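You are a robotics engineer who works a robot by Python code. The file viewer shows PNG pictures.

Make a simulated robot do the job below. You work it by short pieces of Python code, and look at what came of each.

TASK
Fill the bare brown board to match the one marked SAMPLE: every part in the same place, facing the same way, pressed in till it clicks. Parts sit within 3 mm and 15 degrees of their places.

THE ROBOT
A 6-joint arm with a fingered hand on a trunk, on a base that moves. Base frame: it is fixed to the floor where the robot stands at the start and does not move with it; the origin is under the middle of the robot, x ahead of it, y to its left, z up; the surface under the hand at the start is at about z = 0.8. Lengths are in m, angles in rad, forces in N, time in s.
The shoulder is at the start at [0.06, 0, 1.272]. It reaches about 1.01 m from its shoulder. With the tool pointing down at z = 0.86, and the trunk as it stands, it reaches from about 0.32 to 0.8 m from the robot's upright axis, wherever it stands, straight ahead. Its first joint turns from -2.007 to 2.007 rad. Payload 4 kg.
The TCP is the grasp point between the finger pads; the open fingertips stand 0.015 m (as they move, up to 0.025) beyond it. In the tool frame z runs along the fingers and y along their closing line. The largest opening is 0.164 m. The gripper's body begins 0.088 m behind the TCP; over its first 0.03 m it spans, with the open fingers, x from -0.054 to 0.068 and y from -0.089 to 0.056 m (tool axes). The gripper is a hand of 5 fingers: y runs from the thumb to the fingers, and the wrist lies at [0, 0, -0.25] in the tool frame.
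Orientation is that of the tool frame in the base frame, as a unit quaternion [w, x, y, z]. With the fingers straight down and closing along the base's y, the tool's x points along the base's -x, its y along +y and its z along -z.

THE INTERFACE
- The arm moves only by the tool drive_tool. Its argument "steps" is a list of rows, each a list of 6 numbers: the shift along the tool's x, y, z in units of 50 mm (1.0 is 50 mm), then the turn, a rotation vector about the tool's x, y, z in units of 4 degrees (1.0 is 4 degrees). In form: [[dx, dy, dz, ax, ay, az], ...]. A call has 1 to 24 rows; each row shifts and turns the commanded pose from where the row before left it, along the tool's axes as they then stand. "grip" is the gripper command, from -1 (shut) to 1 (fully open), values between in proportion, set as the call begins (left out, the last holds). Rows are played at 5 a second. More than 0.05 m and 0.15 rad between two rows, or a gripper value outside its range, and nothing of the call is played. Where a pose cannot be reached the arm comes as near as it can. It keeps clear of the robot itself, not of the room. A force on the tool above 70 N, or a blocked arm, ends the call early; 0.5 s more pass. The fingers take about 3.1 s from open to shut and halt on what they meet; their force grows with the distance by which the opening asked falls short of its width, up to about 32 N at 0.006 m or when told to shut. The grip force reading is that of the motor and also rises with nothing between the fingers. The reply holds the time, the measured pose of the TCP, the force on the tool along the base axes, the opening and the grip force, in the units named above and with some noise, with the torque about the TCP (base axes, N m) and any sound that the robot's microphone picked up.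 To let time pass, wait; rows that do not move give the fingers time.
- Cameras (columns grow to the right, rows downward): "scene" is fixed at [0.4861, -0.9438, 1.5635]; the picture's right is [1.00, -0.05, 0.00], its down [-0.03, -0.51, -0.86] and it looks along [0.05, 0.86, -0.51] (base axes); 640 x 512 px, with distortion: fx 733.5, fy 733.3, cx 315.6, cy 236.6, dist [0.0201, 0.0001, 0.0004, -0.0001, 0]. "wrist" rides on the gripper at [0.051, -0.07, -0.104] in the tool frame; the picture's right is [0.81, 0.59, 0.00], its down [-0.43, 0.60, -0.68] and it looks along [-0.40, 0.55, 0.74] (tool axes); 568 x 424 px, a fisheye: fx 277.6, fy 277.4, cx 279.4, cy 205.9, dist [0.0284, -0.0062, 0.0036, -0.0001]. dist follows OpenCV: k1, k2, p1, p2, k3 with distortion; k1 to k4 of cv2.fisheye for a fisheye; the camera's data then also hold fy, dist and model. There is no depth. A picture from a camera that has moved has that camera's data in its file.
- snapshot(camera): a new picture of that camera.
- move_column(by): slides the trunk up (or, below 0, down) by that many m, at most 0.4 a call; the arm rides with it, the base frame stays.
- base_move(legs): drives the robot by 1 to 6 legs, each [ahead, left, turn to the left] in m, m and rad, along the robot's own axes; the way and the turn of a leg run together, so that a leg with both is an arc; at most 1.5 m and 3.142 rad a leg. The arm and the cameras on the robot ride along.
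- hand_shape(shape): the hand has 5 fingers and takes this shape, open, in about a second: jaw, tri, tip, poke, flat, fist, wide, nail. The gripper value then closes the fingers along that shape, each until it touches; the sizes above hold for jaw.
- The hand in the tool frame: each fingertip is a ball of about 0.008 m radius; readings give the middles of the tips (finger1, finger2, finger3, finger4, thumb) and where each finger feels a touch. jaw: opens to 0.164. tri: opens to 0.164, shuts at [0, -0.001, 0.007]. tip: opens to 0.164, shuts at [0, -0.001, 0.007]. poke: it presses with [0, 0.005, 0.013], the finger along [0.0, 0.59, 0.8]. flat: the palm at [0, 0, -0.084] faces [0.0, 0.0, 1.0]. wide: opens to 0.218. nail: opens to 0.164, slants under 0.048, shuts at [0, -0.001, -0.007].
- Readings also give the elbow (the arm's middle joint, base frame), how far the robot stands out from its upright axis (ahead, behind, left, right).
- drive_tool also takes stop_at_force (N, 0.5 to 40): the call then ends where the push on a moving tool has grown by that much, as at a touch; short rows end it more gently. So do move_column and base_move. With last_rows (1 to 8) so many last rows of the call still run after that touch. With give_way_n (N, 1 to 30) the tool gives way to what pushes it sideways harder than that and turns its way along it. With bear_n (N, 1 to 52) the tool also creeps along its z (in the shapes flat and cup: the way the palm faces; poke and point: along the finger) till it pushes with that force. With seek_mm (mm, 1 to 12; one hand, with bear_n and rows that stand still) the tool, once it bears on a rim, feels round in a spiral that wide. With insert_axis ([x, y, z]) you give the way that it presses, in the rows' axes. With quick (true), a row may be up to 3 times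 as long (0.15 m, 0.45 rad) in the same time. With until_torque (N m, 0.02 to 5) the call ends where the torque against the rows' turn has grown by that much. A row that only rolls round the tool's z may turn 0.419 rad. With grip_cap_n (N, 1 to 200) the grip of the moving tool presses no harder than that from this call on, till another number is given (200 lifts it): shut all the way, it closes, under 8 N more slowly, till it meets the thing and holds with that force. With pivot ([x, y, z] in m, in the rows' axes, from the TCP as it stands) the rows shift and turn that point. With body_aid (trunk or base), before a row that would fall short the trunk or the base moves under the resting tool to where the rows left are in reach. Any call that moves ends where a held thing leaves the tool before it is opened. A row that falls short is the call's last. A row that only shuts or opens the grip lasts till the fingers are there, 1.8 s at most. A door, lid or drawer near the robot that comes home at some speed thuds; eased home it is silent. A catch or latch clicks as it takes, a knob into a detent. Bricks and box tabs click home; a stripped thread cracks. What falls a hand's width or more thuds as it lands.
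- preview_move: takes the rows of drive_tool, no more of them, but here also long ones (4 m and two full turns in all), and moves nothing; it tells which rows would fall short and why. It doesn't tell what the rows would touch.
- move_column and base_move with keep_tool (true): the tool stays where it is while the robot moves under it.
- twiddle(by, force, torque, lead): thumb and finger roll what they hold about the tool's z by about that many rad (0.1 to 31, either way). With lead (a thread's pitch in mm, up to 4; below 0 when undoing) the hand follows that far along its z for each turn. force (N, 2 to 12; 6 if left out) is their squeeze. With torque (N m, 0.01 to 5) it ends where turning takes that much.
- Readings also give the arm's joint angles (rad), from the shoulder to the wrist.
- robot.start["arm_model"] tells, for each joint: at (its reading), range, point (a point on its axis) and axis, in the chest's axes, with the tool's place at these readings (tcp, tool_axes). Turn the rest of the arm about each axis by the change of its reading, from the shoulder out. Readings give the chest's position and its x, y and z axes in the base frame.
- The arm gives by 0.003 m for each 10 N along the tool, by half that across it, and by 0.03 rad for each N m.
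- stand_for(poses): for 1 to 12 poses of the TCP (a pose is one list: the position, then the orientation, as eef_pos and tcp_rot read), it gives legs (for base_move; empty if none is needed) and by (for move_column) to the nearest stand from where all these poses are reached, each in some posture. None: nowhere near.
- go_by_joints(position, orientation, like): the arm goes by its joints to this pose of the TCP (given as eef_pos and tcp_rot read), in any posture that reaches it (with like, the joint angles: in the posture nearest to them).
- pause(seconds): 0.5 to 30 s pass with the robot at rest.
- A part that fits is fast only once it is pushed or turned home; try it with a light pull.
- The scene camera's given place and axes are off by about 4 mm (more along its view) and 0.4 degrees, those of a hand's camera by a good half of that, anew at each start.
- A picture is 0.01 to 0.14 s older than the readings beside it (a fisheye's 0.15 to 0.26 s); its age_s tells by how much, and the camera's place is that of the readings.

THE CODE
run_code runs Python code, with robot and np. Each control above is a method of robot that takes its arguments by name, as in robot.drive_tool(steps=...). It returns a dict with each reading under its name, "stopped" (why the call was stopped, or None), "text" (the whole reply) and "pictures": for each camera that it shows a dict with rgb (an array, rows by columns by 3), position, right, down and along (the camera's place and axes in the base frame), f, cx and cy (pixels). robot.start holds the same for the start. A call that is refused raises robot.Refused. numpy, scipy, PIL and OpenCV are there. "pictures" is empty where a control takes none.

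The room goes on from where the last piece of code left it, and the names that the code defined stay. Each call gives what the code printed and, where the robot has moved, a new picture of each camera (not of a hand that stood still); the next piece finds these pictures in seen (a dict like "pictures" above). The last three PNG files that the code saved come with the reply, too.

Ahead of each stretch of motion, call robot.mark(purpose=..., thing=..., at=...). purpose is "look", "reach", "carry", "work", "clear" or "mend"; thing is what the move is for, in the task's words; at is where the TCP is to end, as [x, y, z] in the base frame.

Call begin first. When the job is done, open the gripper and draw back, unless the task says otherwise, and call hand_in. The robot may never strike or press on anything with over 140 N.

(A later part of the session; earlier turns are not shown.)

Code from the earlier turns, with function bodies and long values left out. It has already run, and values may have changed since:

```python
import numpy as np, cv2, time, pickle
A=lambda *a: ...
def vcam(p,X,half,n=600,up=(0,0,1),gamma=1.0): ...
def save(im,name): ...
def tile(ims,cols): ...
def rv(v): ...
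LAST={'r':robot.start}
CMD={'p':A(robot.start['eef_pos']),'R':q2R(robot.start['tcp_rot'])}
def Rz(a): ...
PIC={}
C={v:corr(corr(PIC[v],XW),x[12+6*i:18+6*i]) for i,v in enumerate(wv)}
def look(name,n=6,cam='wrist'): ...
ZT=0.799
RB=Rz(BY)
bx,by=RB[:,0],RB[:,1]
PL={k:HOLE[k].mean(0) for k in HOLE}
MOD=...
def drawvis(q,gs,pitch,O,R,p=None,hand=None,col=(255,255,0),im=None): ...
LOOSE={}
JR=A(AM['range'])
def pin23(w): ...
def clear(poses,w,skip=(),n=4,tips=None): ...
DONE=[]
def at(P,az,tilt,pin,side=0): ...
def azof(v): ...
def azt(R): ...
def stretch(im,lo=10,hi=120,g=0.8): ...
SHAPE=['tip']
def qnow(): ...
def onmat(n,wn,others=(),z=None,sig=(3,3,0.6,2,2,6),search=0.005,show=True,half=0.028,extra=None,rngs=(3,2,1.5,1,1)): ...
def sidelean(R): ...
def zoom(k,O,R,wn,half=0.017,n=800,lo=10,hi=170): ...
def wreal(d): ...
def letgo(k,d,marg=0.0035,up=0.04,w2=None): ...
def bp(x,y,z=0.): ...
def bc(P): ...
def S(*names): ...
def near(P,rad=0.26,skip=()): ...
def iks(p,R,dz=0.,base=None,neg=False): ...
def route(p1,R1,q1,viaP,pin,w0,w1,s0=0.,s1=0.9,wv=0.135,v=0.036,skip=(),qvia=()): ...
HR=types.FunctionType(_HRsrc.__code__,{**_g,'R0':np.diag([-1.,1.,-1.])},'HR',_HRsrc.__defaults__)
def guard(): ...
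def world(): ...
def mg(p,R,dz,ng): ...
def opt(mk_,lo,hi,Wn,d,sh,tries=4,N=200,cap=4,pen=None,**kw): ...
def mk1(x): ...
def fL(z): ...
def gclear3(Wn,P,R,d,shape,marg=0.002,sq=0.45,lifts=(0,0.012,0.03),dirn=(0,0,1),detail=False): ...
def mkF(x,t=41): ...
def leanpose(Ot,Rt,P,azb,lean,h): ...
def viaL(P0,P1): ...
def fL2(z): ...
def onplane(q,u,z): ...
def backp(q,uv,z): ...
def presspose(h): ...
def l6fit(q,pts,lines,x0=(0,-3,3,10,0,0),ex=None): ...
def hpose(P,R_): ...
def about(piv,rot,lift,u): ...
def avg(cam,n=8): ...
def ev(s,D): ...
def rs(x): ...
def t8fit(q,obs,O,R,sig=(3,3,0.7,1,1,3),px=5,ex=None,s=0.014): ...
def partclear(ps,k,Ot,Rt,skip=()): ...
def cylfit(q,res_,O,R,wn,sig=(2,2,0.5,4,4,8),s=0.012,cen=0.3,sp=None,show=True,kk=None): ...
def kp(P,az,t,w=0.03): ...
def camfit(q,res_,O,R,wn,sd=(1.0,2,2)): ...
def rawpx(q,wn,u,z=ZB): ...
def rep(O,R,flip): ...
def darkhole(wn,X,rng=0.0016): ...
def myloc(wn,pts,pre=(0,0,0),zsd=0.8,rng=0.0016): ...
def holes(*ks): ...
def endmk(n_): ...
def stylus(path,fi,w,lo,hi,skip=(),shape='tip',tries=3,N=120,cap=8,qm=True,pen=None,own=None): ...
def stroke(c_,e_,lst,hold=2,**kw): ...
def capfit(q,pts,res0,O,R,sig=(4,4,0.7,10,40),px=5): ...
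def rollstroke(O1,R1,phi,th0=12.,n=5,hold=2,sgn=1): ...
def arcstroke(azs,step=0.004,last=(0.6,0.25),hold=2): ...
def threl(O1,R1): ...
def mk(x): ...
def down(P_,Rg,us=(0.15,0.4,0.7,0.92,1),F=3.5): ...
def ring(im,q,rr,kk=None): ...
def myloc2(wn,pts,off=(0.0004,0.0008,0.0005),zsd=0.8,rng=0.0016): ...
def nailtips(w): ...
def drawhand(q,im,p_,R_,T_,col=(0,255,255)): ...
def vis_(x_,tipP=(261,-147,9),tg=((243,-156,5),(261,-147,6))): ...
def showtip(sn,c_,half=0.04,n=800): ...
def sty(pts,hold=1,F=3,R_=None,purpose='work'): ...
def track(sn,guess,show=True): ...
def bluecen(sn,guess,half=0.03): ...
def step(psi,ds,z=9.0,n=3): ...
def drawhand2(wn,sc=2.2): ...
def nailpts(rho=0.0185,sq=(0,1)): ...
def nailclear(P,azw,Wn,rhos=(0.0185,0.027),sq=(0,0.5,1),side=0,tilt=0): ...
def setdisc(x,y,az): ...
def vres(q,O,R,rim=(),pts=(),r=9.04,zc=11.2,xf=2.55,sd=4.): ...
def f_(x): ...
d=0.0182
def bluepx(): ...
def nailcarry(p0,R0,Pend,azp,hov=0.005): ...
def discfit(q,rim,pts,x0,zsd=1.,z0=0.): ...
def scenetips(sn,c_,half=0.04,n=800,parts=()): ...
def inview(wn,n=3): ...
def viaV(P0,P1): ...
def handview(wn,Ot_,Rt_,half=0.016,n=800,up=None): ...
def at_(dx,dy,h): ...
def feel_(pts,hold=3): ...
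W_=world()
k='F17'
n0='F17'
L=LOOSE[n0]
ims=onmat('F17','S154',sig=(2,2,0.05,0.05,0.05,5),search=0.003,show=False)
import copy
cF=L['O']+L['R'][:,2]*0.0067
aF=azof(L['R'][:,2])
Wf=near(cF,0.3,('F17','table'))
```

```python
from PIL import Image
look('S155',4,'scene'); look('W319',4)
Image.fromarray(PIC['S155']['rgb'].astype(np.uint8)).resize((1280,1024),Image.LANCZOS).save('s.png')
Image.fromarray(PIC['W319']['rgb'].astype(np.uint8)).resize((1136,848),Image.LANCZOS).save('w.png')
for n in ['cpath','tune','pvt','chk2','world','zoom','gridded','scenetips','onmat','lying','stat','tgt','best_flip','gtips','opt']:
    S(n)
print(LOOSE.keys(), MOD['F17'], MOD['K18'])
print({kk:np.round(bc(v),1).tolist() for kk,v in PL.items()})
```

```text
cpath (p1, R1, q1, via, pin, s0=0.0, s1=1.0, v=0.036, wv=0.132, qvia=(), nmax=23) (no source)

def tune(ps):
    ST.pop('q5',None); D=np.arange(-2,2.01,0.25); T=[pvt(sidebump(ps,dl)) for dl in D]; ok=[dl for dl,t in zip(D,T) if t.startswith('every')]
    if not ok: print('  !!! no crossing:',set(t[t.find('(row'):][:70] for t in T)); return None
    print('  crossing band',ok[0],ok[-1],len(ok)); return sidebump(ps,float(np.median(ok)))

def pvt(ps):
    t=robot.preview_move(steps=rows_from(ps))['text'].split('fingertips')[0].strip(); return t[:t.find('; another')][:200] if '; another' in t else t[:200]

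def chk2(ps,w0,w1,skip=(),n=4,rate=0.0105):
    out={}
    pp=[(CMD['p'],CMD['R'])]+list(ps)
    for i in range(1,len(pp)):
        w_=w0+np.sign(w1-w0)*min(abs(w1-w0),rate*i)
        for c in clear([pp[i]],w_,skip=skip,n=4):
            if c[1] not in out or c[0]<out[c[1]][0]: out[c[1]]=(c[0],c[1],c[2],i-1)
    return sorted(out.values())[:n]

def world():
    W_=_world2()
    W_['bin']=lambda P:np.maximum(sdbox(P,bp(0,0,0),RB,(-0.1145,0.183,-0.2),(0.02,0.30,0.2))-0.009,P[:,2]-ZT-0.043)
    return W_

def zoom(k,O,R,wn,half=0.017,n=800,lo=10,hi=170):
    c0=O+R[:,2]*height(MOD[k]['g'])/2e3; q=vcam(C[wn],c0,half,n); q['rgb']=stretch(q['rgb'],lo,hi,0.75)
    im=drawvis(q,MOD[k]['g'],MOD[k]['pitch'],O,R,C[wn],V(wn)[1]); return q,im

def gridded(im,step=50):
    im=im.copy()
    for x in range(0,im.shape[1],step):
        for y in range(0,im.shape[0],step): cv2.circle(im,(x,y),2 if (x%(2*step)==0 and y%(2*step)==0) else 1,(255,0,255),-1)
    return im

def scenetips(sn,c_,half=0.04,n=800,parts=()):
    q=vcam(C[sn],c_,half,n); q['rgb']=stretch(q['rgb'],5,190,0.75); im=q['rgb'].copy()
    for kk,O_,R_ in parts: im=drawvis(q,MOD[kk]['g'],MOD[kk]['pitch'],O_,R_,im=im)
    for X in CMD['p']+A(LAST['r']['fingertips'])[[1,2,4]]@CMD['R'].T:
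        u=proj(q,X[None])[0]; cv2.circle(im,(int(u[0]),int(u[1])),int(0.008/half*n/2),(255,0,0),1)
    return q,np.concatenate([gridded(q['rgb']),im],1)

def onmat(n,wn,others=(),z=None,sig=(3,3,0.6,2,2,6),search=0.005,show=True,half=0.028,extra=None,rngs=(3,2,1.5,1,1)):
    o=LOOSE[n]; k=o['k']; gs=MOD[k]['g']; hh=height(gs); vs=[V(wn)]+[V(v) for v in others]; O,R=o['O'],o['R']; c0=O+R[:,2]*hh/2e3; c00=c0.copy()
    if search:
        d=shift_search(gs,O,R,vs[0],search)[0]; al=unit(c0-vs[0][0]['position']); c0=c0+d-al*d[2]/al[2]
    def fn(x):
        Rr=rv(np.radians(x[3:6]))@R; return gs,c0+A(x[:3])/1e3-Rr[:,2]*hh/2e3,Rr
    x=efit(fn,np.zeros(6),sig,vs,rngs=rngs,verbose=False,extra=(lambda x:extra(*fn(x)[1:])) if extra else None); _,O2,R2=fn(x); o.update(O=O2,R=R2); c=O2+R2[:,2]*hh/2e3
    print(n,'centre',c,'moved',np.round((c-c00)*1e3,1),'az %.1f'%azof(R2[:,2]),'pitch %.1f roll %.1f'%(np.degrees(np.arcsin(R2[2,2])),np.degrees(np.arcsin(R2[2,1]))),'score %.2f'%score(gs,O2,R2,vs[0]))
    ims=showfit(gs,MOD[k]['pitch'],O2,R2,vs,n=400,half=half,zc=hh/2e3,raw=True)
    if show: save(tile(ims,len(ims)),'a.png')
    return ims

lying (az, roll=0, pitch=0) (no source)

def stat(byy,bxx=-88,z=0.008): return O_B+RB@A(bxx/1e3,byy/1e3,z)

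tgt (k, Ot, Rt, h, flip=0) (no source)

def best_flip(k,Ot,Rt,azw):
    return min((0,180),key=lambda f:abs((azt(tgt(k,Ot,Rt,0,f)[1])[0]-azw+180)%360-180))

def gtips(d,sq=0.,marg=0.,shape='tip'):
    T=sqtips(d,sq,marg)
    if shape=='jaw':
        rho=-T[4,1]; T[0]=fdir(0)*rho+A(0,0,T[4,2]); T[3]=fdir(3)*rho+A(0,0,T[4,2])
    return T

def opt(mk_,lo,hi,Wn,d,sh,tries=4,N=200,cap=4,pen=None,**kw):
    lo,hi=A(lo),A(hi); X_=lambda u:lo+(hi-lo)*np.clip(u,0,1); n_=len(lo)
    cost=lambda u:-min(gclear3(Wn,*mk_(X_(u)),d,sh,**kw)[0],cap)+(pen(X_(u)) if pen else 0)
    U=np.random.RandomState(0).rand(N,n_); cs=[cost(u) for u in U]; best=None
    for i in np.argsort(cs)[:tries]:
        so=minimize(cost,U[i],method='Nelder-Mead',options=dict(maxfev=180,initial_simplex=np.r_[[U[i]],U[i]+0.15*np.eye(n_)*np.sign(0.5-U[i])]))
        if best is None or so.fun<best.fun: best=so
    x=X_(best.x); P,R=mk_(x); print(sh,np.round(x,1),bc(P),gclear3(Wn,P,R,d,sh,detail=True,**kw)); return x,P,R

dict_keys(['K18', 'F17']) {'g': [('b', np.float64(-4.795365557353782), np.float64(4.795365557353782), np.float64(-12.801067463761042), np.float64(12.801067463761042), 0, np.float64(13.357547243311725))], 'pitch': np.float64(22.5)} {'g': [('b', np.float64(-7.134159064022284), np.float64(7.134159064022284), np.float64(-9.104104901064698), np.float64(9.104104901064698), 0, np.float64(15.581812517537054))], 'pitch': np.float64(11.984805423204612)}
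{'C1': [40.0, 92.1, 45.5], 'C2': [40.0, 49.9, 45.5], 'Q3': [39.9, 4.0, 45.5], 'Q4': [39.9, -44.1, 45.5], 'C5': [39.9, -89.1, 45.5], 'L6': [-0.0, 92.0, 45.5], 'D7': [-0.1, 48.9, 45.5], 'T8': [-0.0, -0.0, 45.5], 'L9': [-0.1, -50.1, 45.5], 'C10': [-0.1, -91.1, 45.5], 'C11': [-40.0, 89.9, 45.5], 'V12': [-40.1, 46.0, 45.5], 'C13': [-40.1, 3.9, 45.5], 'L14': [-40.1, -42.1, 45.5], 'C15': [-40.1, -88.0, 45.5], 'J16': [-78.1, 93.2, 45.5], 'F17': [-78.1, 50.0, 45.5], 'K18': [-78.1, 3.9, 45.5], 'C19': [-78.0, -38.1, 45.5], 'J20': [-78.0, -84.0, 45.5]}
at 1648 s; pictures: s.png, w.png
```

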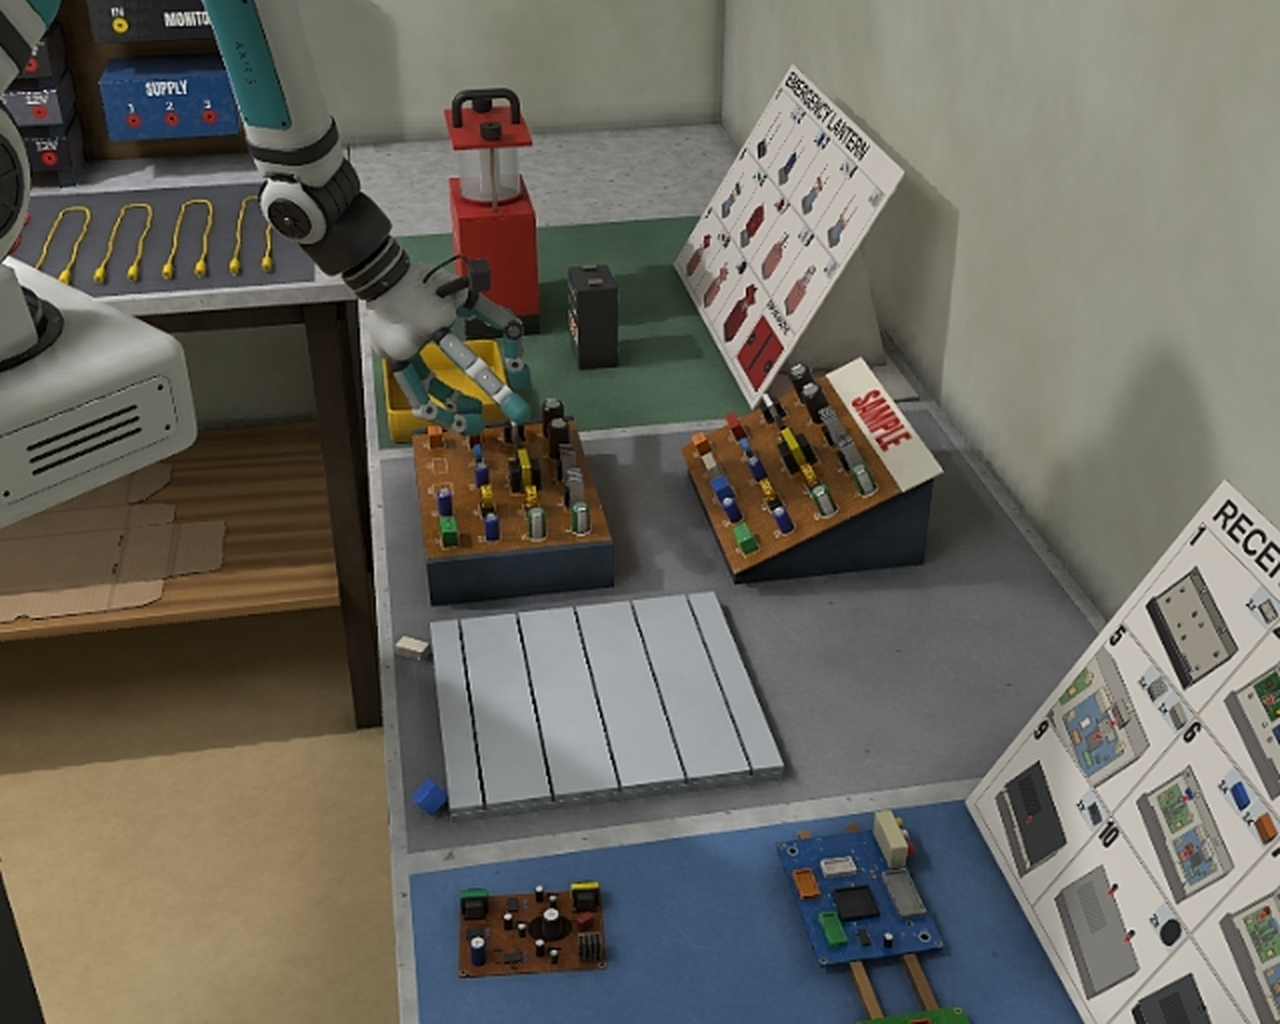

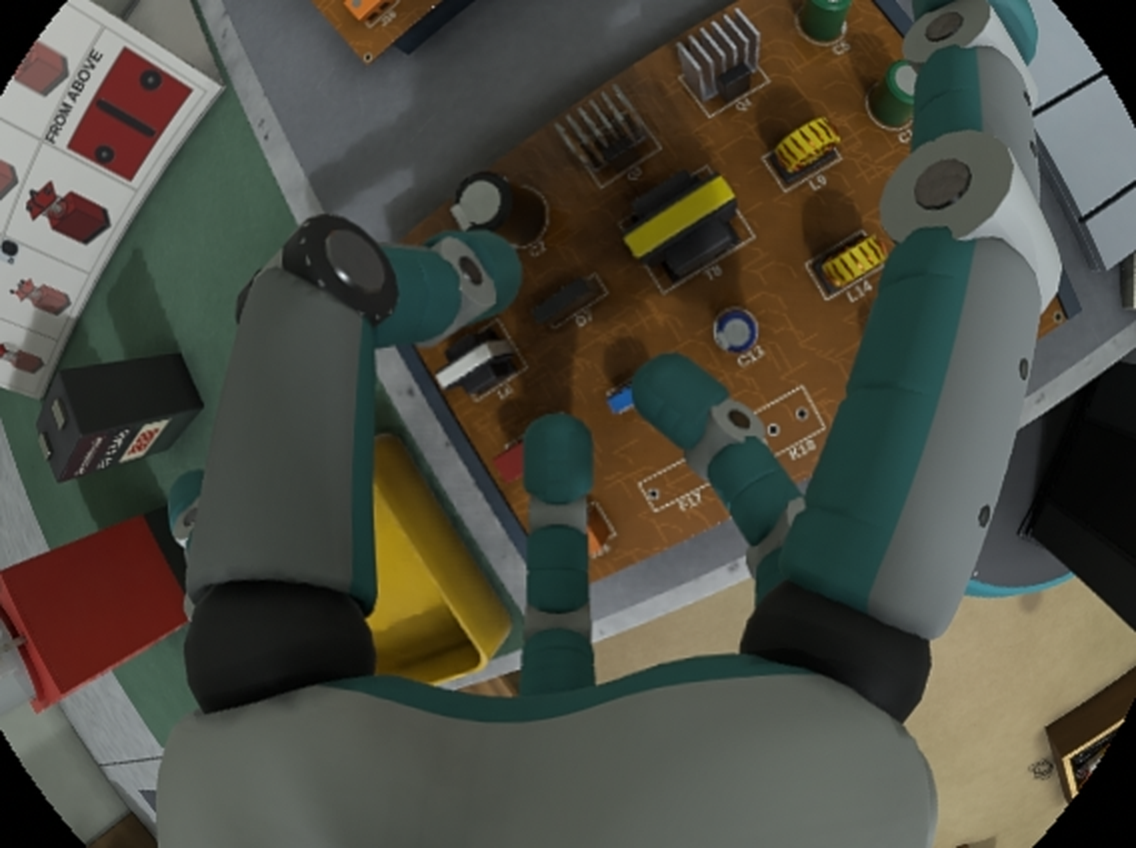

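```python
k=n0='F17'; L=LOOSE[k]; print(MOD['J20'],MOD['J16'],MOD['C19'])
d1_=0.0134; d2_=0.0256
wo1=wreal(d1_+0.006); wo2=wreal(d2_+0.007); print(wo1,wo2)
pin1=pin23(wreal(d1_)); 
Pg=bp(-122.2,-182.8,8.6); Rg=HR(aF+95.4,34.6,-3); pg=Pg-Rg@pin1
print('pick',mg(pg,Rg,0,True),mg(pg,Rg,0,False),np.round(iks(pg,Rg,neg=True)[0],2))
Ot=Rg.T@(L['O']-pg); Rt=Rg.T@L['R']; print(np.round(Ot*1e3,1),np.round(Rt,2)); print(bc(L['O']),np.round(RB.T@L['R'],2))
for ped in ('J20','J16'):
  for azb in (170,178,184,190):
    cz=bc(PL[ped]); Rp=rv(A(0,0,np.radians(azb+6.9-aF)))@L['R']; Os=bp(cz[0],cz[1],61.6+4.8)-Rp[:,2]*0.0067
    Rs_=Rp@Rt.T; ps_=Os-Rs_@Ot
    LO=LOOSE.pop('F17')
    print(ped,azb,'set',np.round(azt(Rs_),0),mg(ps_,Rs_,0,True),mg(ps_,Rs_,0,False),clear([(ps_,Rs_)],wo1,n=3))
    for tl in (-48,-53):
        Pp=Os+Rp[:,2]*0.009; p2,R2=at(Pp,azb+6.9+180,tl,pin23(wo2)); p3,R3=at(Pp,azb+6.9+180,tl,pin23(wreal(d2_)))
        print('    lb',tl,mg(p2,R2,0,True),mg(p2,R2,0,False),clear([(p2,R2)],wo2,n=3),clear([(p3,R3)],wreal(d2_),n=2))
    LOOSE['F17']=LO
for tl in (30,37,42):
    p2,R2=at(PL['F17']+A(0,0,0.009),186.9,tl,pin23(wreal(d2_))); print('ins',tl,mg(p2,R2,0,True),mg(p2,R2,0,False),clear([(p2,R2)],wreal(d2_),n=3),clear([(p2-A(0,0,0.002),R2)],wreal(d2_)-0.004,n=3))
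```

```text
{'g': [('b', -6.15, 6.15, -12.2, 12.2, 0, 15.5)], 'pitch': np.float64(15.180773886960706)} {'g': [('b', -6.15, 6.15, -8.45, 8.45, 0, 15.5)], 'pitch': np.float64(7.6)} {'g': [('c', 6.3, 0, 20.7), ('c', 4.4, 20.69, 21.3), ('b', -2.9, 2.9, 4.2, 6.5, 0.5, 21.3)], 'pitch': np.float64(5.604242004335996)}
0.03946104117046615 0.061917659067710115
pick 0.14(q3) 0.14(q3) [-0.22  1.04  0.    2.42  0.96 -0.74 -2.6 ]
[ 7.2 18.3 10.9] [[-0.04  0.12 -0.99]
 [-0.57 -0.82 -0.08]
 [-0.82  0.56  0.1 ]]
[-123.7 -190.     5.1] [[-0.    0.81  0.59]
 [-0.   -0.59  0.81]
 [ 1.    0.    0.  ]]
J20 170 set [-86.  35.] -0.04(q6) 0.25(q3) [(3.0, 'bJ20', 'f2.0', 0), (7.2, 'bC15', 'f2.0', 0), (13.1, 'board', 'f2.n', 0)]
    lb -48 0.28(q3) 0.12(q6) [(3.3, 'bJ20', 'f3.0', 0), (6.0, 'table', 'th.0', 0), (6.6, 'bC19', 'f2.0', 0)] [(0.4, 'bJ20', 'f3.0', 0), (7.3, 'board', 'f1.0', 0)]
    lb -53 0.31(q3) 0.14(q6) [(1.8, 'table', 'th.1', 0), (3.3, 'bJ20', 'f3.0', 0), (6.5, 'bC19', 'f2.0', 0)] [(0.4, 'bJ20', 'f3.0', 0), (4.0, 'board', 'f1.0', 0)]
J20 178 set [-78.  35.] 0.03(q6) 0.30(q3) [(3.7, 'bJ20', 'f2.0', 0), (5.1, 'bC15', 'f2.0', 0), (13.1, 'board', 'f2.n', 0)]
    lb -48 0.21(q3) 0.19(q6) [(3.9, 'bJ20', 'f3.0', 0), (6.0, 'table', 'th.0', 0), (7.1, 'bC19', 'f2.0', 0)] [(0.9, 'bJ20', 'f3.0', 0), (10.3, 'bC19', 'f2.0', 0)]
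    lb -53 0.25(q3) 0.21(q6) [(1.8, 'table', 'th.1', 0), (3.9, 'bJ20', 'f3.0', 0), (7.1, 'bC19', 'f2.0', 0)] [(0.9, 'bJ20', 'f3.0', 0), (8.2, 'board', 'th.0', 0)]
J20 184 set [-72.  35.] 0.09(q6) 0.34(q3) [(3.2, 'bC15', 'f2.0', 0), (3.6, 'bJ20', 'f3.0', 0), (13.1, 'board', 'f2.n', 0)]
    lb -48 0.17(q3) 0.17(q3) [(3.8, 'bJ20', 'f2.0', 0), (6.0, 'table', 'th.0', 0), (8.1, 'bC19', 'f2.0', 0)] [(0.9, 'bJ20', 'f2.0', 0), (11.1, 'bC19', 'f2.0', 0)]
    lb -53 0.21(q3) 0.21(q3) [(1.8, 'table', 'th.1', 0), (3.8, 'bJ20', 'f2.0', 0), (8.2, 'bC19', 'f2.0', 0)] [(0.9, 'bJ20', 'f2.0', 0), (8.1, 'board', 'th.0', 0)]
J20 190 set [-66.  35.] 0.14(q6) 0.37(q3) [(1.3, 'bC15', 'f2.1', 0), (2.7, 'bJ20', 'f3.0', 0), (13.1, 'board', 'f2.n', 0)]
    lb -48 0.14(q3) 0.14(q3) [(3.4, 'bJ20', 'f2.0', 0), (6.0, 'table', 'th.0', 0), (9.6, 'bC19', 'f2.0', 0)] [(0.5, 'bJ20', 'f2.0', 0), (11.6, 'board', 'th.0', 0)]
    lb -53 0.17(q3) 0.17(q3) [(1.8, 'table', 'th.1', 0), (3.4, 'bJ20', 'f2.0', 0), (6.3, 'plate', 'f4.0', 0)] [(0.5, 'bJ20', 'f2.0', 0), (6.9, 'plate', 'f4.0', 0)]
J16 170 set [-86.  35.] 0.27(q6) 0.49(q3) [(3.0, 'bJ16', 'f2.0', 0), (7.1, 'bC11', 'f2.1', 0), (8.3, 'bV12', 'f2.1', 0)]
    lb -48 0.57(q5) 0.13(q6) [(-13.0, 'bin', 'f1.0', 0), (6.0, 'table', 'th.0', 0), (6.7, 'bJ16', 'f3.0', 0)] [(-16.1, 'bin', 'f1.0', 0), (3.6, 'bJ16', 'f3.0', 0)]
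    lb -53 0.48(q5) 0.09(q6) [(-16.5, 'bin', 'f1.0', 0), (1.8, 'table', 'th.1', 0), (6.7, 'bJ16', 'f3.0', 0)] [(-19.4, 'bin', 'f1.0', 0), (3.6, 'bJ16', 'f3.0', 0)]
J16 178 set [-78.  35.] 0.35(q6) 0.54(q3) [(3.7, 'bC11', 'f2.1', 0), (3.7, 'bJ16', 'f2.0', 0), (8.0, 'bV12', 'f2.1', 0)]
    lb -48 0.59(q5) 0.04(q6) [(3.5, 'bin', 'f1.0', 0), (6.0, 'table', 'th.0', 0), (7.3, 'bJ16', 'f3.0', 0)] [(0.3, 'bin', 'f1.0', 0), (4.1, 'bJ16', 'f3.0', 0)]
    lb -53 0.50(q5) -0.00(q6) [(-0.1, 'bin', 'f1.0', 0), (1.8, 'table', 'th.1', 0), (7.3, 'bJ16', 'f3.0', 0)] [(-3.0, 'bin', 'f1.0', 0), (4.1, 'bJ16', 'f3.0', 0)]
J16 184 set [-72.  35.] 0.41(q6) 0.58(q3) [(1.8, 'bC11', 'f2.1', 0), (3.6, 'bJ16', 'f3.0', 0), (9.3, 'bV12', 'f2.1', 0)]
    lb -48 0.58(q3) -0.03(q6) [(6.0, 'table', 'th.0', 0), (7.3, 'bJ16', 'f2.0', 0), (12.8, 'board', 'f2.n', 0)] [(4.1, 'bJ16', 'f2.0', 0), (11.9, 'bin', 'f1.0', 0)]
    lb -53 0.50(q5) -0.07(q6) [(1.8, 'table', 'th.1', 0), (7.3, 'bJ16', 'f2.0', 0), (11.5, 'bin', 'f1.0', 0)] [(4.1, 'bJ16', 'f2.0', 0), (8.2, 'board', 'th.0', 0)]
J16 190 set [-66.  35.] 0.46(q6) 0.62(q3) [(0.8, 'bC11', 'f2.1', 0), (3.1, 'bJ16', 'f3.0', 0), (11.4, 'bV12', 'f2.1', 0)]
    lb -48 0.52(q3) -0.10(q6) [(6.0, 'table', 'th.0', 0), (6.8, 'bJ16', 'f2.0', 0), (10.5, 'board', 'f4.0', 0)] [(3.6, 'bJ16', 'f2.0', 0), (7.4, 'board', 'f4.0', 0)]
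    lb -53 0.49(q5) -0.14(q6) [(1.8, 'table', 'th.1', 0), (6.8, 'bJ16', 'f2.0', 0), (7.0, 'board', 'f4.0', 0)] [(3.6, 'bJ16', 'f2.0', 0), (4.1, 'board', 'f4.0', 0)]
ins 30 0.27(q6) 0.50(q3) [(0.4, 'board', 'f2.n', 0), (2.9, 'bJ16', 'f3.1', 0), (14.0, 'bV12', 'th.0', 0)] [(-0.8, 'board', 'f2.n', 0), (2.3, 'bJ16', 'f3.1', 0), (10.6, 'bV12', 'th.0', 0)]
ins 37 0.11(q6) 0.48(q3) [(0.7, 'board', 'f2.n', 0), (3.4, 'bJ16', 'f3.0', 0), (18.0, 'bV12', 'th.0', 0)] [(-0.3, 'board', 'f2.n', 0), (2.9, 'bJ16', 'f3.1', 0), (14.5, 'bV12', 'th.0', 0)]
ins 42 0.03(q6) 0.47(q3) [(1.0, 'board', 'f2.0', 0), (3.4, 'bJ16', 'f3.0', 0), (21.2, 'bV12', 'th.0', 0)] [(0.1, 'board', 'f2.0', 0), (3.5, 'bJ16', 'f3.1', 0), (17.8, 'bV12', 'th.0', 0)]
at 1648 s; pictures: none, as the robot has not moved
```

```python
print(np.round(qnow(),2),LAST['r']['robot x, y, heading'],LAST['r']['chest position'],LAST['r']['elbow'] if 'elbow' in LAST['r'] else '')
print(Pg,PL['F17'],LOOSE['K18']['O'])
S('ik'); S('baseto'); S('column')
cz=bc(PL['J16']); azb=182
Rp=rv(A(0,0,np.radians(azb+6.9-aF)))@L['R']; Os=bp(cz[0],cz[1],61.6+4.8)-Rp[:,2]*0.0067; Rs_=Rp@Rt.T; ps_=Os-Rs_@Ot
seq={'pick':(pg,Rg),'set':(ps_,Rs_),'lb':at(Os+Rp[:,2]*0.0105,azb+186.9,-51,pin23(wreal(d2_))),'ins':at(PL['F17']+A(0,0,0.0105),186.9,39,pin23(wreal(d2_)))}
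for base in ((0,0),(0,-0.1),(0,0.1),(-0.08,0),(-0.08,-0.1),(-0.08,0.1)):
  for dz in (0,-0.1):
    print(base,dz)
    for ng in (True,False):
        out=[]
        for nm_,(p_,R_) in seq.items():
            q_,m_=iks(p_,R_,dz=dz,base=base,neg=ng); out.append('%s %s'%(nm_,'--' if q_ is None else np.round(q_[3:],2).tolist()))
        print('   ','neg' if ng else 'pos',' '.join(out))
```

```text
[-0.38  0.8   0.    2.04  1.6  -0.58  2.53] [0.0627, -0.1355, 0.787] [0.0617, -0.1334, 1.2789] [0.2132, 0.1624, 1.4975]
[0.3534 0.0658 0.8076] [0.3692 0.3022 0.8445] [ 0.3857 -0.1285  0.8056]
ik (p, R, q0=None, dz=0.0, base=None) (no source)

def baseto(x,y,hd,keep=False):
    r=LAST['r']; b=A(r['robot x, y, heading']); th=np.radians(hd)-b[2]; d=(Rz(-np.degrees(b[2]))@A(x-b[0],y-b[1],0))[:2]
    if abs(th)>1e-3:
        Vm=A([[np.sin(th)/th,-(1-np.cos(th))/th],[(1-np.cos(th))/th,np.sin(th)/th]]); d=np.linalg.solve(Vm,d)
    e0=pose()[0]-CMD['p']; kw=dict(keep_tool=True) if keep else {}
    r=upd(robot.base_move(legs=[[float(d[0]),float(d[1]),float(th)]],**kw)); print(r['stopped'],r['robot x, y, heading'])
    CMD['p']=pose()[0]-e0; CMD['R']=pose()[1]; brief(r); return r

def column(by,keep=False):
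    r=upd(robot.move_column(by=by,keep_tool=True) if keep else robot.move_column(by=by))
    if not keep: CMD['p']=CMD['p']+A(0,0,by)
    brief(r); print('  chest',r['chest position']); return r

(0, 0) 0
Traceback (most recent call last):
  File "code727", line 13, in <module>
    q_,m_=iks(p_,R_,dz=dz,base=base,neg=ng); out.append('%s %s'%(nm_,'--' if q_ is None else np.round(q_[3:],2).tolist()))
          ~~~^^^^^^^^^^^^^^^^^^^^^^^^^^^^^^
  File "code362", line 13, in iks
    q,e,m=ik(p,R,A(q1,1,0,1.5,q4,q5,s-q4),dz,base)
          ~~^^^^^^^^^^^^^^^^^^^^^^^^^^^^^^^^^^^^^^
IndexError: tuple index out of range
at 1648 s; pictures: none, as the robot has not moved
```

```python
def showseq(seq,base,dz):
    print(base,dz)
    for ng in (True,False):
        out=[]
        for nm_,(p_,R_) in seq.items():
            q_,m_=iks(p_,R_,dz=dz,base=A(*base,0) if len(base)==2 else A(base),neg=ng); out.append('%s %s'%(nm_,'--' if q_ is None else np.round(q_[3:],2).tolist()))
        print('   ','neg' if ng else 'pos',' '.join(out))
for base in ((0,0),(0,-0.1),(0,0.1),(-0.08,0),(-0.08,-0.1),(-0.08,0.1)):
  for dz in (0,-0.1): showseq(seq,base,dz)
```

```text
(0, 0) 0
    neg pick [2.42, 0.96, -0.74, -2.6] set [2.0, -1.5, -0.54, -2.61] lb [1.96, 1.38, -0.87, -0.11] ins [2.09, 1.3, -0.63, 2.92]
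    pos pick [2.42, -2.18, 0.74, 0.54] set [2.0, 1.64, 0.54, 0.53] lb [1.96, -1.76, 0.87, 3.03] ins [2.09, -1.84, 0.63, -0.22]
(0, 0) -0.1
    neg pick [2.61, 1.17, -0.64, -2.86] set [2.1, -1.78, -0.55, -2.29] lb [2.12, 1.48, -0.85, -0.27] ins [2.21, 1.54, -0.6, 2.63]
    pos pick [2.61, -1.98, 0.64, 0.28] set [2.1, 1.36, 0.55, 0.85] lb [2.12, -1.66, 0.85, 2.87] ins [2.21, -1.6, 0.6, -0.51]
(0, -0.1) 0
    neg pick [2.22, 1.38, -0.62, -2.92] set [1.75, -1.66, -0.5, -2.28] lb [1.64, 1.6, -0.86, -0.42] ins [1.79, 1.66, -0.63, 2.56]
    pos pick [2.22, -1.77, 0.62, 0.22] set [1.75, 1.48, 0.5, 0.86] lb [1.64, -1.54, 0.85, 2.73] ins [1.79, -1.48, 0.63, -0.58]
(0, -0.1) -0.1
    neg pick [2.38, 1.61, -0.6, 3.08] set [1.85, -1.9, -0.53, -2.0] lb [1.8, 1.68, -0.86, -0.55] ins [1.9, 1.84, -0.65, 2.34]
    pos pick [2.38, -1.53, 0.6, -0.07] set [1.85, 1.24, 0.53, 1.14] lb [1.8, -1.46, 0.86, 2.6] ins [1.9, -1.3, 0.65, -0.8]
(0, 0.1) 0
    neg pick [2.56, 0.6, -1.0, -2.52] set [2.19, -1.48, -0.59, -2.87] lb [2.22, 1.16, -0.94, 0.18] ins [2.34, 0.95, -0.72, -3.05]
    pos pick [2.56, -2.54, 1.0, 0.62] set [2.19, 1.67, 0.59, 0.28] lb [2.22, -1.98, 0.94, -2.96] ins [2.34, -2.19, 0.72, 0.09]
(0, 0.1) -0.1
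    neg pick [2.78, 0.69, -0.84, -2.68] set [2.3, -1.77, -0.6, -2.52] lb [2.4, 1.27, -0.89, 0.01] ins [2.48, 1.19, -0.62, 2.93]
    pos pick [2.78, -2.45, 0.84, 0.46] set [2.3, 1.37, 0.6, 0.63] lb [2.4, -1.87, 0.89, -3.14] ins [2.48, -1.95, 0.62, -0.21]
(-0.08, 0) 0
    neg pick [2.31, 0.89, -0.7, -2.82] set [1.81, -1.81, -0.59, -2.38] lb [1.91, 1.22, -0.84, -0.15] ins [2.0, 1.21, -0.58, 2.82]
    pos pick [2.31, -2.25, 0.7, 0.33] set [1.81, 1.33, 0.59, 0.76] lb [1.91, -1.92, 0.84, 2.99] ins [2.0, -1.93, 0.58, -0.32]
(-0.08, 0) -0.1
    neg pick [2.48, 1.09, -0.61, -3.06] set [1.91, -2.0, -0.64, -2.14] lb [2.07, 1.32, -0.81, -0.31] ins [2.11, 1.46, -0.54, 2.53]
    pos pick [2.48, -2.06, 0.61, 0.08] set [1.91, 1.14, 0.63, 1.0] lb [2.07, -1.82, 0.8, 2.84] ins [2.11, -1.68, 0.54, -0.61]
(-0.08, -0.1) 0
    neg pick [2.12, 1.3, -0.6, -3.08] set [1.56, -1.93, -0.57, -2.09] lb [1.6, 1.48, -0.8, -0.46] ins [1.7, 1.61, -0.57, 2.45]
    pos pick [2.12, -1.84, 0.6, 0.06] set [1.56, 1.21, 0.57, 1.06] lb [1.6, -1.66, 0.8, 2.69] ins [1.7, -1.53, 0.57, -0.69]
(-0.08, -0.1) -0.1
    neg pick [2.27, 1.53, -0.58, 2.93] set [1.65, -2.09, -0.63, -1.89] lb [1.75, 1.57, -0.8, -0.59] ins [1.81, 1.8, -0.59, 2.22]
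    pos pick [2.27, -1.61, 0.58, -0.21] set [1.65, 1.05, 0.63, 1.25] lb [1.75, -1.57, 0.8, 2.55] ins [1.81, -1.34, 0.59, -0.92]
(-0.08, 0.1) 0
    neg pick [2.44, 0.54, -0.87, -2.76] set [1.99, -1.79, -0.62, -2.61] lb [2.17, 0.97, -0.94, 0.11] ins [2.24, 0.84, -0.66, 3.11]
    pos pick [2.44, -2.6, 0.87, 0.38] set [1.99, 1.35, 0.61, 0.53] lb [2.17, -2.18, 0.94, -3.03] ins [2.24, -2.31, 0.66, -0.03]
(-0.08, 0.1) -0.1
    neg pick [2.63, 0.65, -0.71, -2.91] set [2.09, -2.0, -0.67, -2.35] lb [2.34, 1.06, -0.87, -0.05] ins [2.36, 1.06, -0.55, 2.84]
    pos pick [2.63, -2.49, 0.71, 0.23] set [2.09, 1.14, 0.67, 0.79] lb [2.34, -2.08, 0.87, 3.09] ins [2.37, -2.08, 0.55, -0.3]
at 1648 s; pictures: none, as the robot has not moved
```

```python
k=n0='K18'; L=LOOSE[k]; cK=L['O']+L['R'][:,2]*0.0078
print(bc(L['O']),bc(cK),np.round(RB.T@L['R'],2),'top az',azof(L['R'][:,2]),'lean',np.degrees(np.arccos(L['R'][2,2])))
q,im=zoom(k,L['O'],L['R'],'S155',half=0.03,n=700,lo=5,hi=200)
save(np.concatenate([q['rgb'],im],1),'a.png')
print([ (n_,np.round(np.linalg.norm(C[n_]['position']-cK),2)) for n_ in C if n_[0]=='W' and np.linalg.norm(C[n_]['position']-cK)<0.24])
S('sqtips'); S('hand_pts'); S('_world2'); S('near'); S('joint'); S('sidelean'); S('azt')
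```

```text
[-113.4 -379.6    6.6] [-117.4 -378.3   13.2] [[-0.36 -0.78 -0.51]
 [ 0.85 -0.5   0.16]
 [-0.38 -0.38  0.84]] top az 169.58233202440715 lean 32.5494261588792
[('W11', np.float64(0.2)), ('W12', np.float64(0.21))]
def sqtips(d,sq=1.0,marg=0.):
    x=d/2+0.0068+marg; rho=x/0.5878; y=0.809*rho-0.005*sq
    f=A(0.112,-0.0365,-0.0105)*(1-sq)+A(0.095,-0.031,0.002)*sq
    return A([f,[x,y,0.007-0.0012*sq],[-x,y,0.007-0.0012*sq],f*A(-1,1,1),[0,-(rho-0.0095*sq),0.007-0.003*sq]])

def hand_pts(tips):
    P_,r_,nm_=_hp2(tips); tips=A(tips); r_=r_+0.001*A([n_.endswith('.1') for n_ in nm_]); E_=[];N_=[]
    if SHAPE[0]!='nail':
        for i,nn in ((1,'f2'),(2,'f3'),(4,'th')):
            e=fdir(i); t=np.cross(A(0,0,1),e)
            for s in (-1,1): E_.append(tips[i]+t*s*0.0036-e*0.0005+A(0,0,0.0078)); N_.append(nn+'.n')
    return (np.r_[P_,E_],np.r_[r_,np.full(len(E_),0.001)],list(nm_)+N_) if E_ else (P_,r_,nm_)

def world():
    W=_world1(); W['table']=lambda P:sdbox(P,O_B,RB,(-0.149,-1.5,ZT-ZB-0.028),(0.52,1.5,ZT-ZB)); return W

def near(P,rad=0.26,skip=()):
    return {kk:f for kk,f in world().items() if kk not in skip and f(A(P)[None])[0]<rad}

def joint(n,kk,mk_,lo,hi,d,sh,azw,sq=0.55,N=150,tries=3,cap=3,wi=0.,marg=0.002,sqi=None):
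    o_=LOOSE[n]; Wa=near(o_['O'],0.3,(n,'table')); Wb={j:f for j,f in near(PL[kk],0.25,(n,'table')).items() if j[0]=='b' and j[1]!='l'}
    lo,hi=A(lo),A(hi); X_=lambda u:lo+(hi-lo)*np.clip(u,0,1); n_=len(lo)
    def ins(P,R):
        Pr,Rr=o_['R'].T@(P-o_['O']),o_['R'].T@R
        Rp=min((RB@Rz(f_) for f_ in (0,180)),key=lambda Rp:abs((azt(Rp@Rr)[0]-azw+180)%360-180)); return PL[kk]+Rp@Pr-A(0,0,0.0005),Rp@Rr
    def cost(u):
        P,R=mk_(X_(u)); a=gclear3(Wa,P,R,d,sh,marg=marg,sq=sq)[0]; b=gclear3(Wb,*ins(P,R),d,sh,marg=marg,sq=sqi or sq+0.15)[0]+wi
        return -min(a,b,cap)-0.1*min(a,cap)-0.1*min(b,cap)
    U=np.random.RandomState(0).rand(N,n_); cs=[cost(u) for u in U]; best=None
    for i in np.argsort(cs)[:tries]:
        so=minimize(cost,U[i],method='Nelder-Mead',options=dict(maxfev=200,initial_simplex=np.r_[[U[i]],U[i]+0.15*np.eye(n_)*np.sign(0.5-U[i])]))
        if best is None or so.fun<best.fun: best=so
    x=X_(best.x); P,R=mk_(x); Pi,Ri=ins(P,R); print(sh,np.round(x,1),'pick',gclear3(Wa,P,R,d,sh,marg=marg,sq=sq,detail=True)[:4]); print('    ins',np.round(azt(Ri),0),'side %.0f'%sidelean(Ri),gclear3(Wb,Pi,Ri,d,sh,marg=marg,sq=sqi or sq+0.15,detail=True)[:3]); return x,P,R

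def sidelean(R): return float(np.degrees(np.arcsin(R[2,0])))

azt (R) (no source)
at 1648 s; pictures: a.png
```

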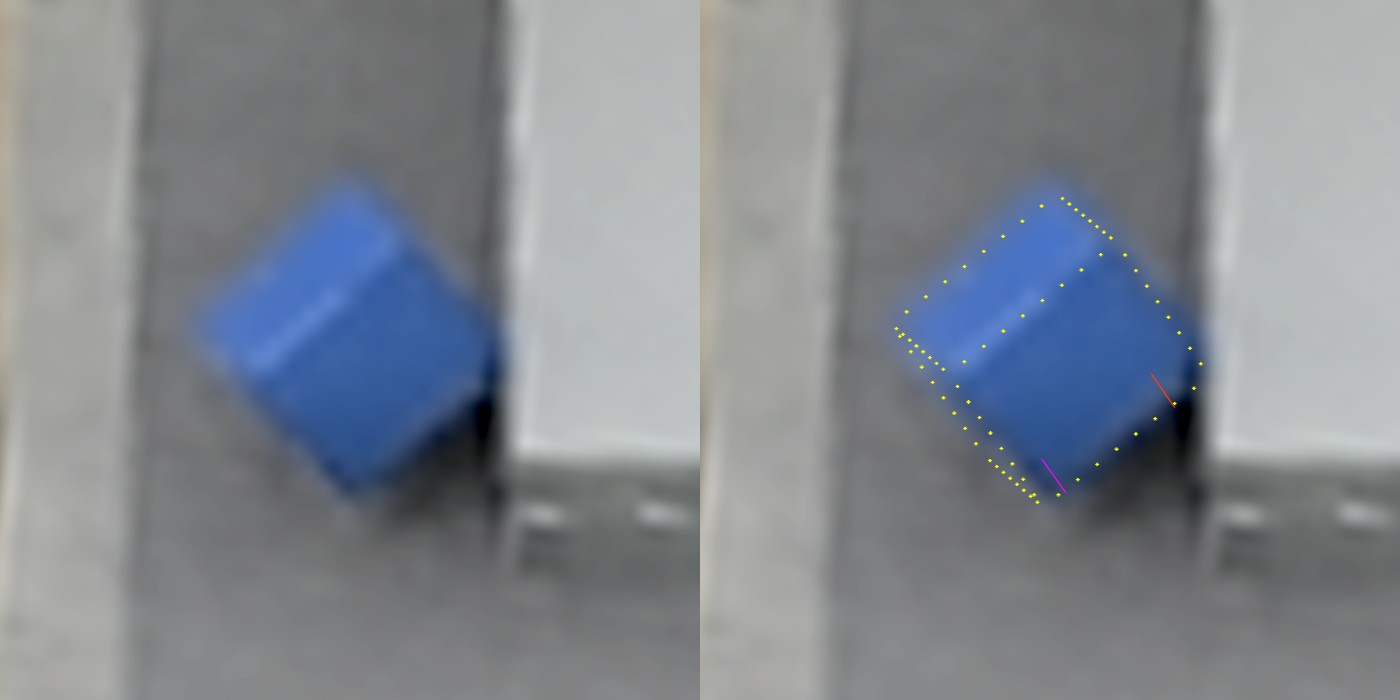

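```python
SHAPE[0]='tip'
Wa=near(L['O'],0.3,(k,)); Wb={j:f for j,f in near(PL[k],0.25,(k,'table')).items() if j[0]=='b' and j[1]!='l'}
def kgrip(axis,th,s,o=0.,yaw=0.,roll=0.):
    """f2/f3 pinch across part axis (0: thickness, 1: long); th: in-hand tilt, sign of axis given by sg"""
    az={'+x':0,'-x':180,'+y':90,'-y':270}[axis]; Rr=HR(az+yaw,th,roll); e=A(np.cos(np.radians(az)),np.sin(np.radians(az)),0)
    return L['O']+L['R']@(A(0,0,s/1e3)+e*o/1e3),L['R']@Rr,Rr,A(0,0,s/1e3)+e*o/1e3
for axis in ('+x','-x','+y','-y'):
    d=0.0182 if axis[1]=='x' else 0.0143
    for th in (-50,-35,-20,0,20,30,40,50):
        P,R,Rr,Pr=kgrip(axis,th,12); c1=gclear3(Wa,P,R,d,'tip',marg=0.002,sq=0.45,detail=True)[:2]
        p=P-R@pin23(wreal(d)); q_,m_=iks(p,R); out=[]
        for f_ in (0,180):
            Ri=RB@Rz(f_)@Rr; Pi=PL[k]+RB@Rz(f_)@Pr; c2=gclear3(Wb,Pi,Ri,d,'tip',marg=0.002,sq=0.6); out.append((round(azt(Ri)[0]),c2,mg(Pi-Ri@pin23(wreal(d)),Ri,0,False)))
        if c1[0][0]>-6: print(axis,th,np.round(azt(R)),round(sidelean(R)),c1,None if q_ is None else np.round(q_[3:],2),out)
```

```text
+x 0 [129.  24.] -22 [(-1.1, 'mat', 'idle'), (0.7, 'plate', 'f3.n')] [2.6  3.14 1.12 0.79] [(7, (2.4, 'bC19', 'f3.1'), '0.50(q3)'), (-173, (-9.0, 'bC13', 'th.0s'), '0.60(q3)')]
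+x 20 [129.  44.] -22 [(0.2, 'table', 'f2.1s'), (0.7, 'plate', 'f3.n')] [ 2.53 -2.51  1.37  1.06] [(7, (3.1, 'board', 'f2.n'), '0.72(q5)'), (-173, (0.5, 'bC13', 'th.0s'), '0.42(q3)')]
+x 30 [129.  54.] -22 [(-3.0, 'table', 'f2.1s'), (1.2, 'plate', 'f3.0s')] [ 2.45 -2.17  1.31  1.14] [(7, (-0.1, 'bL14', 'f3.1s'), '0.50(q5)'), (-173, (3.4, 'board', 'f2.n'), '0.37(q3)')]
-x 50 [-51.  26.] 22 [(-0.0, 'mat', 'idle'), (1.2, 'plate', 'f2.0s')] [ 2.27  1.14  0.54 -0.93] [(-173, (2.3, 'board', 'f2.1s'), '0.37(q3)'), (7, (-7.8, 'bL14', 'f3.1'), '0.06(q5)')]
+y 0 [-150.   24.] 22 [(-1.9, 'mat', 'idle'), (1.1, 'table', 'f4.0s')] [ 2.59 -3.03  1.11 -0.67] [(97, (-7.9, 'bC19', 'th.0s'), '0.51(q3)'), (-83, (-5.7, 'bC2', 'f1.0'), '0.59(q3)')]
+y 20 [-150.   44.] 22 [(0.5, 'table', 'f3.1s'), (5.0, 'plate', 'f2.ns')] [ 2.54  2.67  1.49 -0.95] [(97, (-0.5, 'bC19', 'th.0'), '0.72(q5)'), (-83, (2.5, 'bC2', 'f1.0s'), '0.42(q3)')]
+y 30 [-150.   54.] 22 [(-2.7, 'table', 'f3.1s'), (5.3, 'plate', 'f2.n')] [ 2.46  2.3   1.45 -1.11] [(97, (1.3, 'bV12', 'f3.1s'), '0.50(q5)'), (-83, (-3.3, 'bL14', 'f2.1s'), '0.37(q3)')]
+y 40 [-150.   64.] 22 [(-5.9, 'table', 'f3.1s'), (4.9, 'plate', 'f2.n')] [ 2.36  1.97  1.37 -1.15] [(97, (-4.8, 'bV12', 'f3.1s'), '0.28(q5)'), (-83, (-9.0, 'bL14', 'f2.1s'), '0.35(q3)')]
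-y 50 [30. 26.] -22 [(-3.8, 'plate', 'f2.1s'), (-1.0, 'mat', 'idle')] [ 2.23 -0.99  0.54  0.86] [(-83, (-12.8, 'bL14', 'f2.2'), '0.37(q3)'), (97, (-9.0, 'bV12', 'f3.1'), '0.06(q5)')]
at 1648 s; pictures: none, as the robot has not moved
```

```python
def gcl(Wn,P,R,d,**kw): return [c for c in gclear3(Wn,P,R,d,'tip',detail=True,**kw) if c[1]!='mat']
for th in (15,25,33,38,43,50):
  for s in (11,12.5):
    P,R,Rr,Pr=kgrip('-x',th,s); d=0.0182; c1=gcl(Wa,P,R,d,marg=0.002,sq=0.45)[:3]
    p=P-R@pin23(wreal(d)); q_,m_=iks(p,R); Ri=RB@Rr; Pi=PL[k]+RB@Pr; c2=gcl(Wb,Pi,Ri,d,marg=0.002,sq=0.6)[:2]
    print(th,s,np.round(azt(R)),round(sidelean(R)),c1,None if q_ is None else np.round(q_[[0,1,3,4,5,6]],2),'|',round(azt(Ri)[0]),c2,np.round(iks(Pi-Ri@pin23(wreal(d)),Ri)[0][3:],2))
print(JR)
```

```text
15 11 [-51.  -9.] 22 [(-1.7, 'table', 'th.n'), (-0.5, 'plate', 'f2.n'), (94.3, 'F17', 'f1.0')] [ 1.07  1.05  2.58  2.85  0.87 -2.28] | -173 [(-3.8, 'bC13', 'th.0s'), (2.0, 'board', 'f2.n')] [ 2.11 -1.3   0.2  -0.99]
15 12.5 [-51.  -9.] 22 [(-0.4, 'table', 'th.n'), (0.9, 'plate', 'f2.n'), (94.5, 'F17', 'f1.0')] [ 1.07  1.05  2.59  2.85  0.87 -2.28] | -173 [(-2.3, 'bC13', 'th.0s'), (3.5, 'board', 'f2.n')] [ 2.11 -1.29  0.21 -1.  ]
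25 11 [-51.   1.] 22 [(-0.1, 'table', 'f3.n'), (0.1, 'plate', 'f2.n'), (102.0, 'F17', 'f1.0')] [ 1.2   0.98  2.53  2.52  0.63 -2.12] | -173 [(2.2, 'board', 'f2.n'), (2.4, 'bC13', 'th.ns')] [ 2.17 -1.87  0.37 -0.35]
25 12.5 [-51.   1.] 22 [(1.1, 'plate', 'f2.n'), (1.2, 'table', 'f3.n'), (102.3, 'F17', 'f1.0')] [ 1.2   0.97  2.53  2.52  0.63 -2.12] | -173 [(3.7, 'board', 'f2.n'), (3.9, 'bC13', 'th.ns')] [ 2.17 -1.86  0.37 -0.36]
33 11 [-51.   9.] 22 [(0.3, 'plate', 'f2.0s'), (0.3, 'table', 'f3.n'), (109.3, 'F17', 'f1.0')] [ 1.27  0.95  2.46  2.12  0.5  -1.81] | -173 [(2.5, 'board', 'f2.n'), (5.4, 'bC19', 'f2.1')] [ 2.2  -1.99  0.53 -0.15]
33 12.5 [-51.   9.] 22 [(1.5, 'plate', 'f2.n'), (1.6, 'table', 'f3.n'), (109.7, 'F17', 'f1.0')] [ 1.27  0.95  2.47  2.12  0.5  -1.81] | -173 [(4.0, 'board', 'f2.n'), (5.5, 'bC19', 'f2.1')] [ 2.2  -1.98  0.53 -0.15]
38 11 [-51.  14.] 22 [(0.3, 'plate', 'f2.0s'), (0.6, 'table', 'f3.n'), (114.3, 'F17', 'f1.0')] [ 1.3   0.95  2.41  1.82  0.46 -1.54] | -173 [(2.8, 'board', 'f2.n'), (6.1, 'bC19', 'f2.1')] [ 2.21 -2.01  0.64 -0.07]
38 12.5 [-51.  14.] 22 [(1.7, 'plate', 'f2.0s'), (1.9, 'table', 'f3.n'), (114.7, 'F17', 'f1.0')] [ 1.3   0.94  2.42  1.81  0.46 -1.54] | -173 [(4.3, 'board', 'f2.n'), (6.1, 'bC19', 'f2.1')] [ 2.21 -2.01  0.64 -0.08]
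43 11 [-51.  19.] 22 [(0.3, 'plate', 'f2.0s'), (1.0, 'table', 'f3.n'), (119.5, 'F17', 'f1.0')] [ 1.32  0.96  2.35  1.5   0.47 -1.26] | -173 [(3.0, 'board', 'f2.0'), (6.6, 'bC19', 'f2.1')] [ 2.21 -2.01  0.74 -0.02]
43 12.5 [-51.  19.] 22 [(1.7, 'plate', 'f2.0s'), (2.3, 'table', 'f3.n'), (119.9, 'F17', 'f1.0')] [ 1.32  0.95  2.36  1.5   0.47 -1.26] | -173 [(4.5, 'board', 'f2.0'), (6.6, 'bC19', 'f2.1')] [ 2.21 -2.01  0.74 -0.02]
50 11 [-51.  26.] 22 [(0.3, 'plate', 'f2.0s'), (1.1, 'table', 'f3.0'), (126.8, 'F17', 'f1.0s')] [ 1.34  0.98  2.27  1.14  0.54 -0.93] | -173 [(1.3, 'board', 'f2.1s'), (6.8, 'bC19', 'f2.0')] [ 2.2  -1.99  0.89  0.05]
50 12.5 [-51.  26.] 22 [(1.7, 'plate', 'f2.0s'), (2.4, 'table', 'f3.0'), (127.1, 'F17', 'f1.0s')] [ 1.34  0.98  2.27  1.14  0.54 -0.93] | -173 [(2.8, 'board', 'f2.1s'), (6.8, 'bC19', 'f2.0')] [ 2.2  -1.99  0.89  0.04]
[[-1.9548  1.9548]
 [-0.3142  2.7053]
 [ 0.      0.    ]
 [ 0.0349  2.5656]
 [-2.8623  2.8623]
 [-1.4137  1.4137]
 [-3.002   3.002 ]]
at 1648 s; pictures: none, as the robot has not moved
```

```python
dK=0.0182; wo=wreal(dK+0.006); pinK=pin23(wo); print(wo)
P,R,Rr,Pr=kgrip('-x',39,12.3); PgK,RgK=P,R
Ph=P+A(0,0,0.035); p1=Ph-R@pinK; q1,m=iks(p1,R); print(np.round(q1,2),m)
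P0=CMD['p']+CMD['R']@pinK; print(bc(P0),bc(Ph))
ps=route(p1,R,q1,[(0.12,P0+A(0,0,0.03)-by*0.03),(0.45,bp(-85,-130,140)),(0.8,bp(-110,-330,105))],pinK,LAST['r']['width'],wo,s0=0.05,s1=0.92,wv=0.19,v=0.04)
```

```text
0.04762708404219122
[ 1.3   0.82  0.    2.48  1.65  0.45 -1.37] 0.08615189848786287
[-41.5  46.7  98.3] [-119.7 -377.6   52. ]
  !!! no crossing: {'(row 13: joint 3 at its end (1 is at the shoulder); short by 0.038 m a', '(row 12: joint 3 at its end (1 is at the shoulder); short by 0.008 m a', '(row 12: joint 3 at its end (1 is at the shoulder); short by 0.034 m a', '(row 12: joint 3 at its end (1 is at the shoulder); short by 0.011 m a', '(row 12: joint 3, 4 at its end (1 is at the shoulder); short by 0.012 ', '(row 12: joint 3 at its end (1 is at the shoulder); short by 0.031 m a', '(row 13: joint 3, 4 at its end (1 is at the shoulder); short by 0.037 ', '(row 13: joint 3, 4 at its end (1 is at the shoulder); short by 0.038 ', '(row 11: joint 3 at its end (1 is at the shoulder); short by 0.005 m a', '(row 12: joint 3 at its end (1 is at the shoulder); short by 0.024 m a', '(row 11: joint 3 at its end (1 is at the shoulder); short by 0.007 m a', '(row 12: joint 3 at its end (1 is at the shoulder); short by 0.023 m a'}
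at 1648 s; pictures: scene, wrist
```

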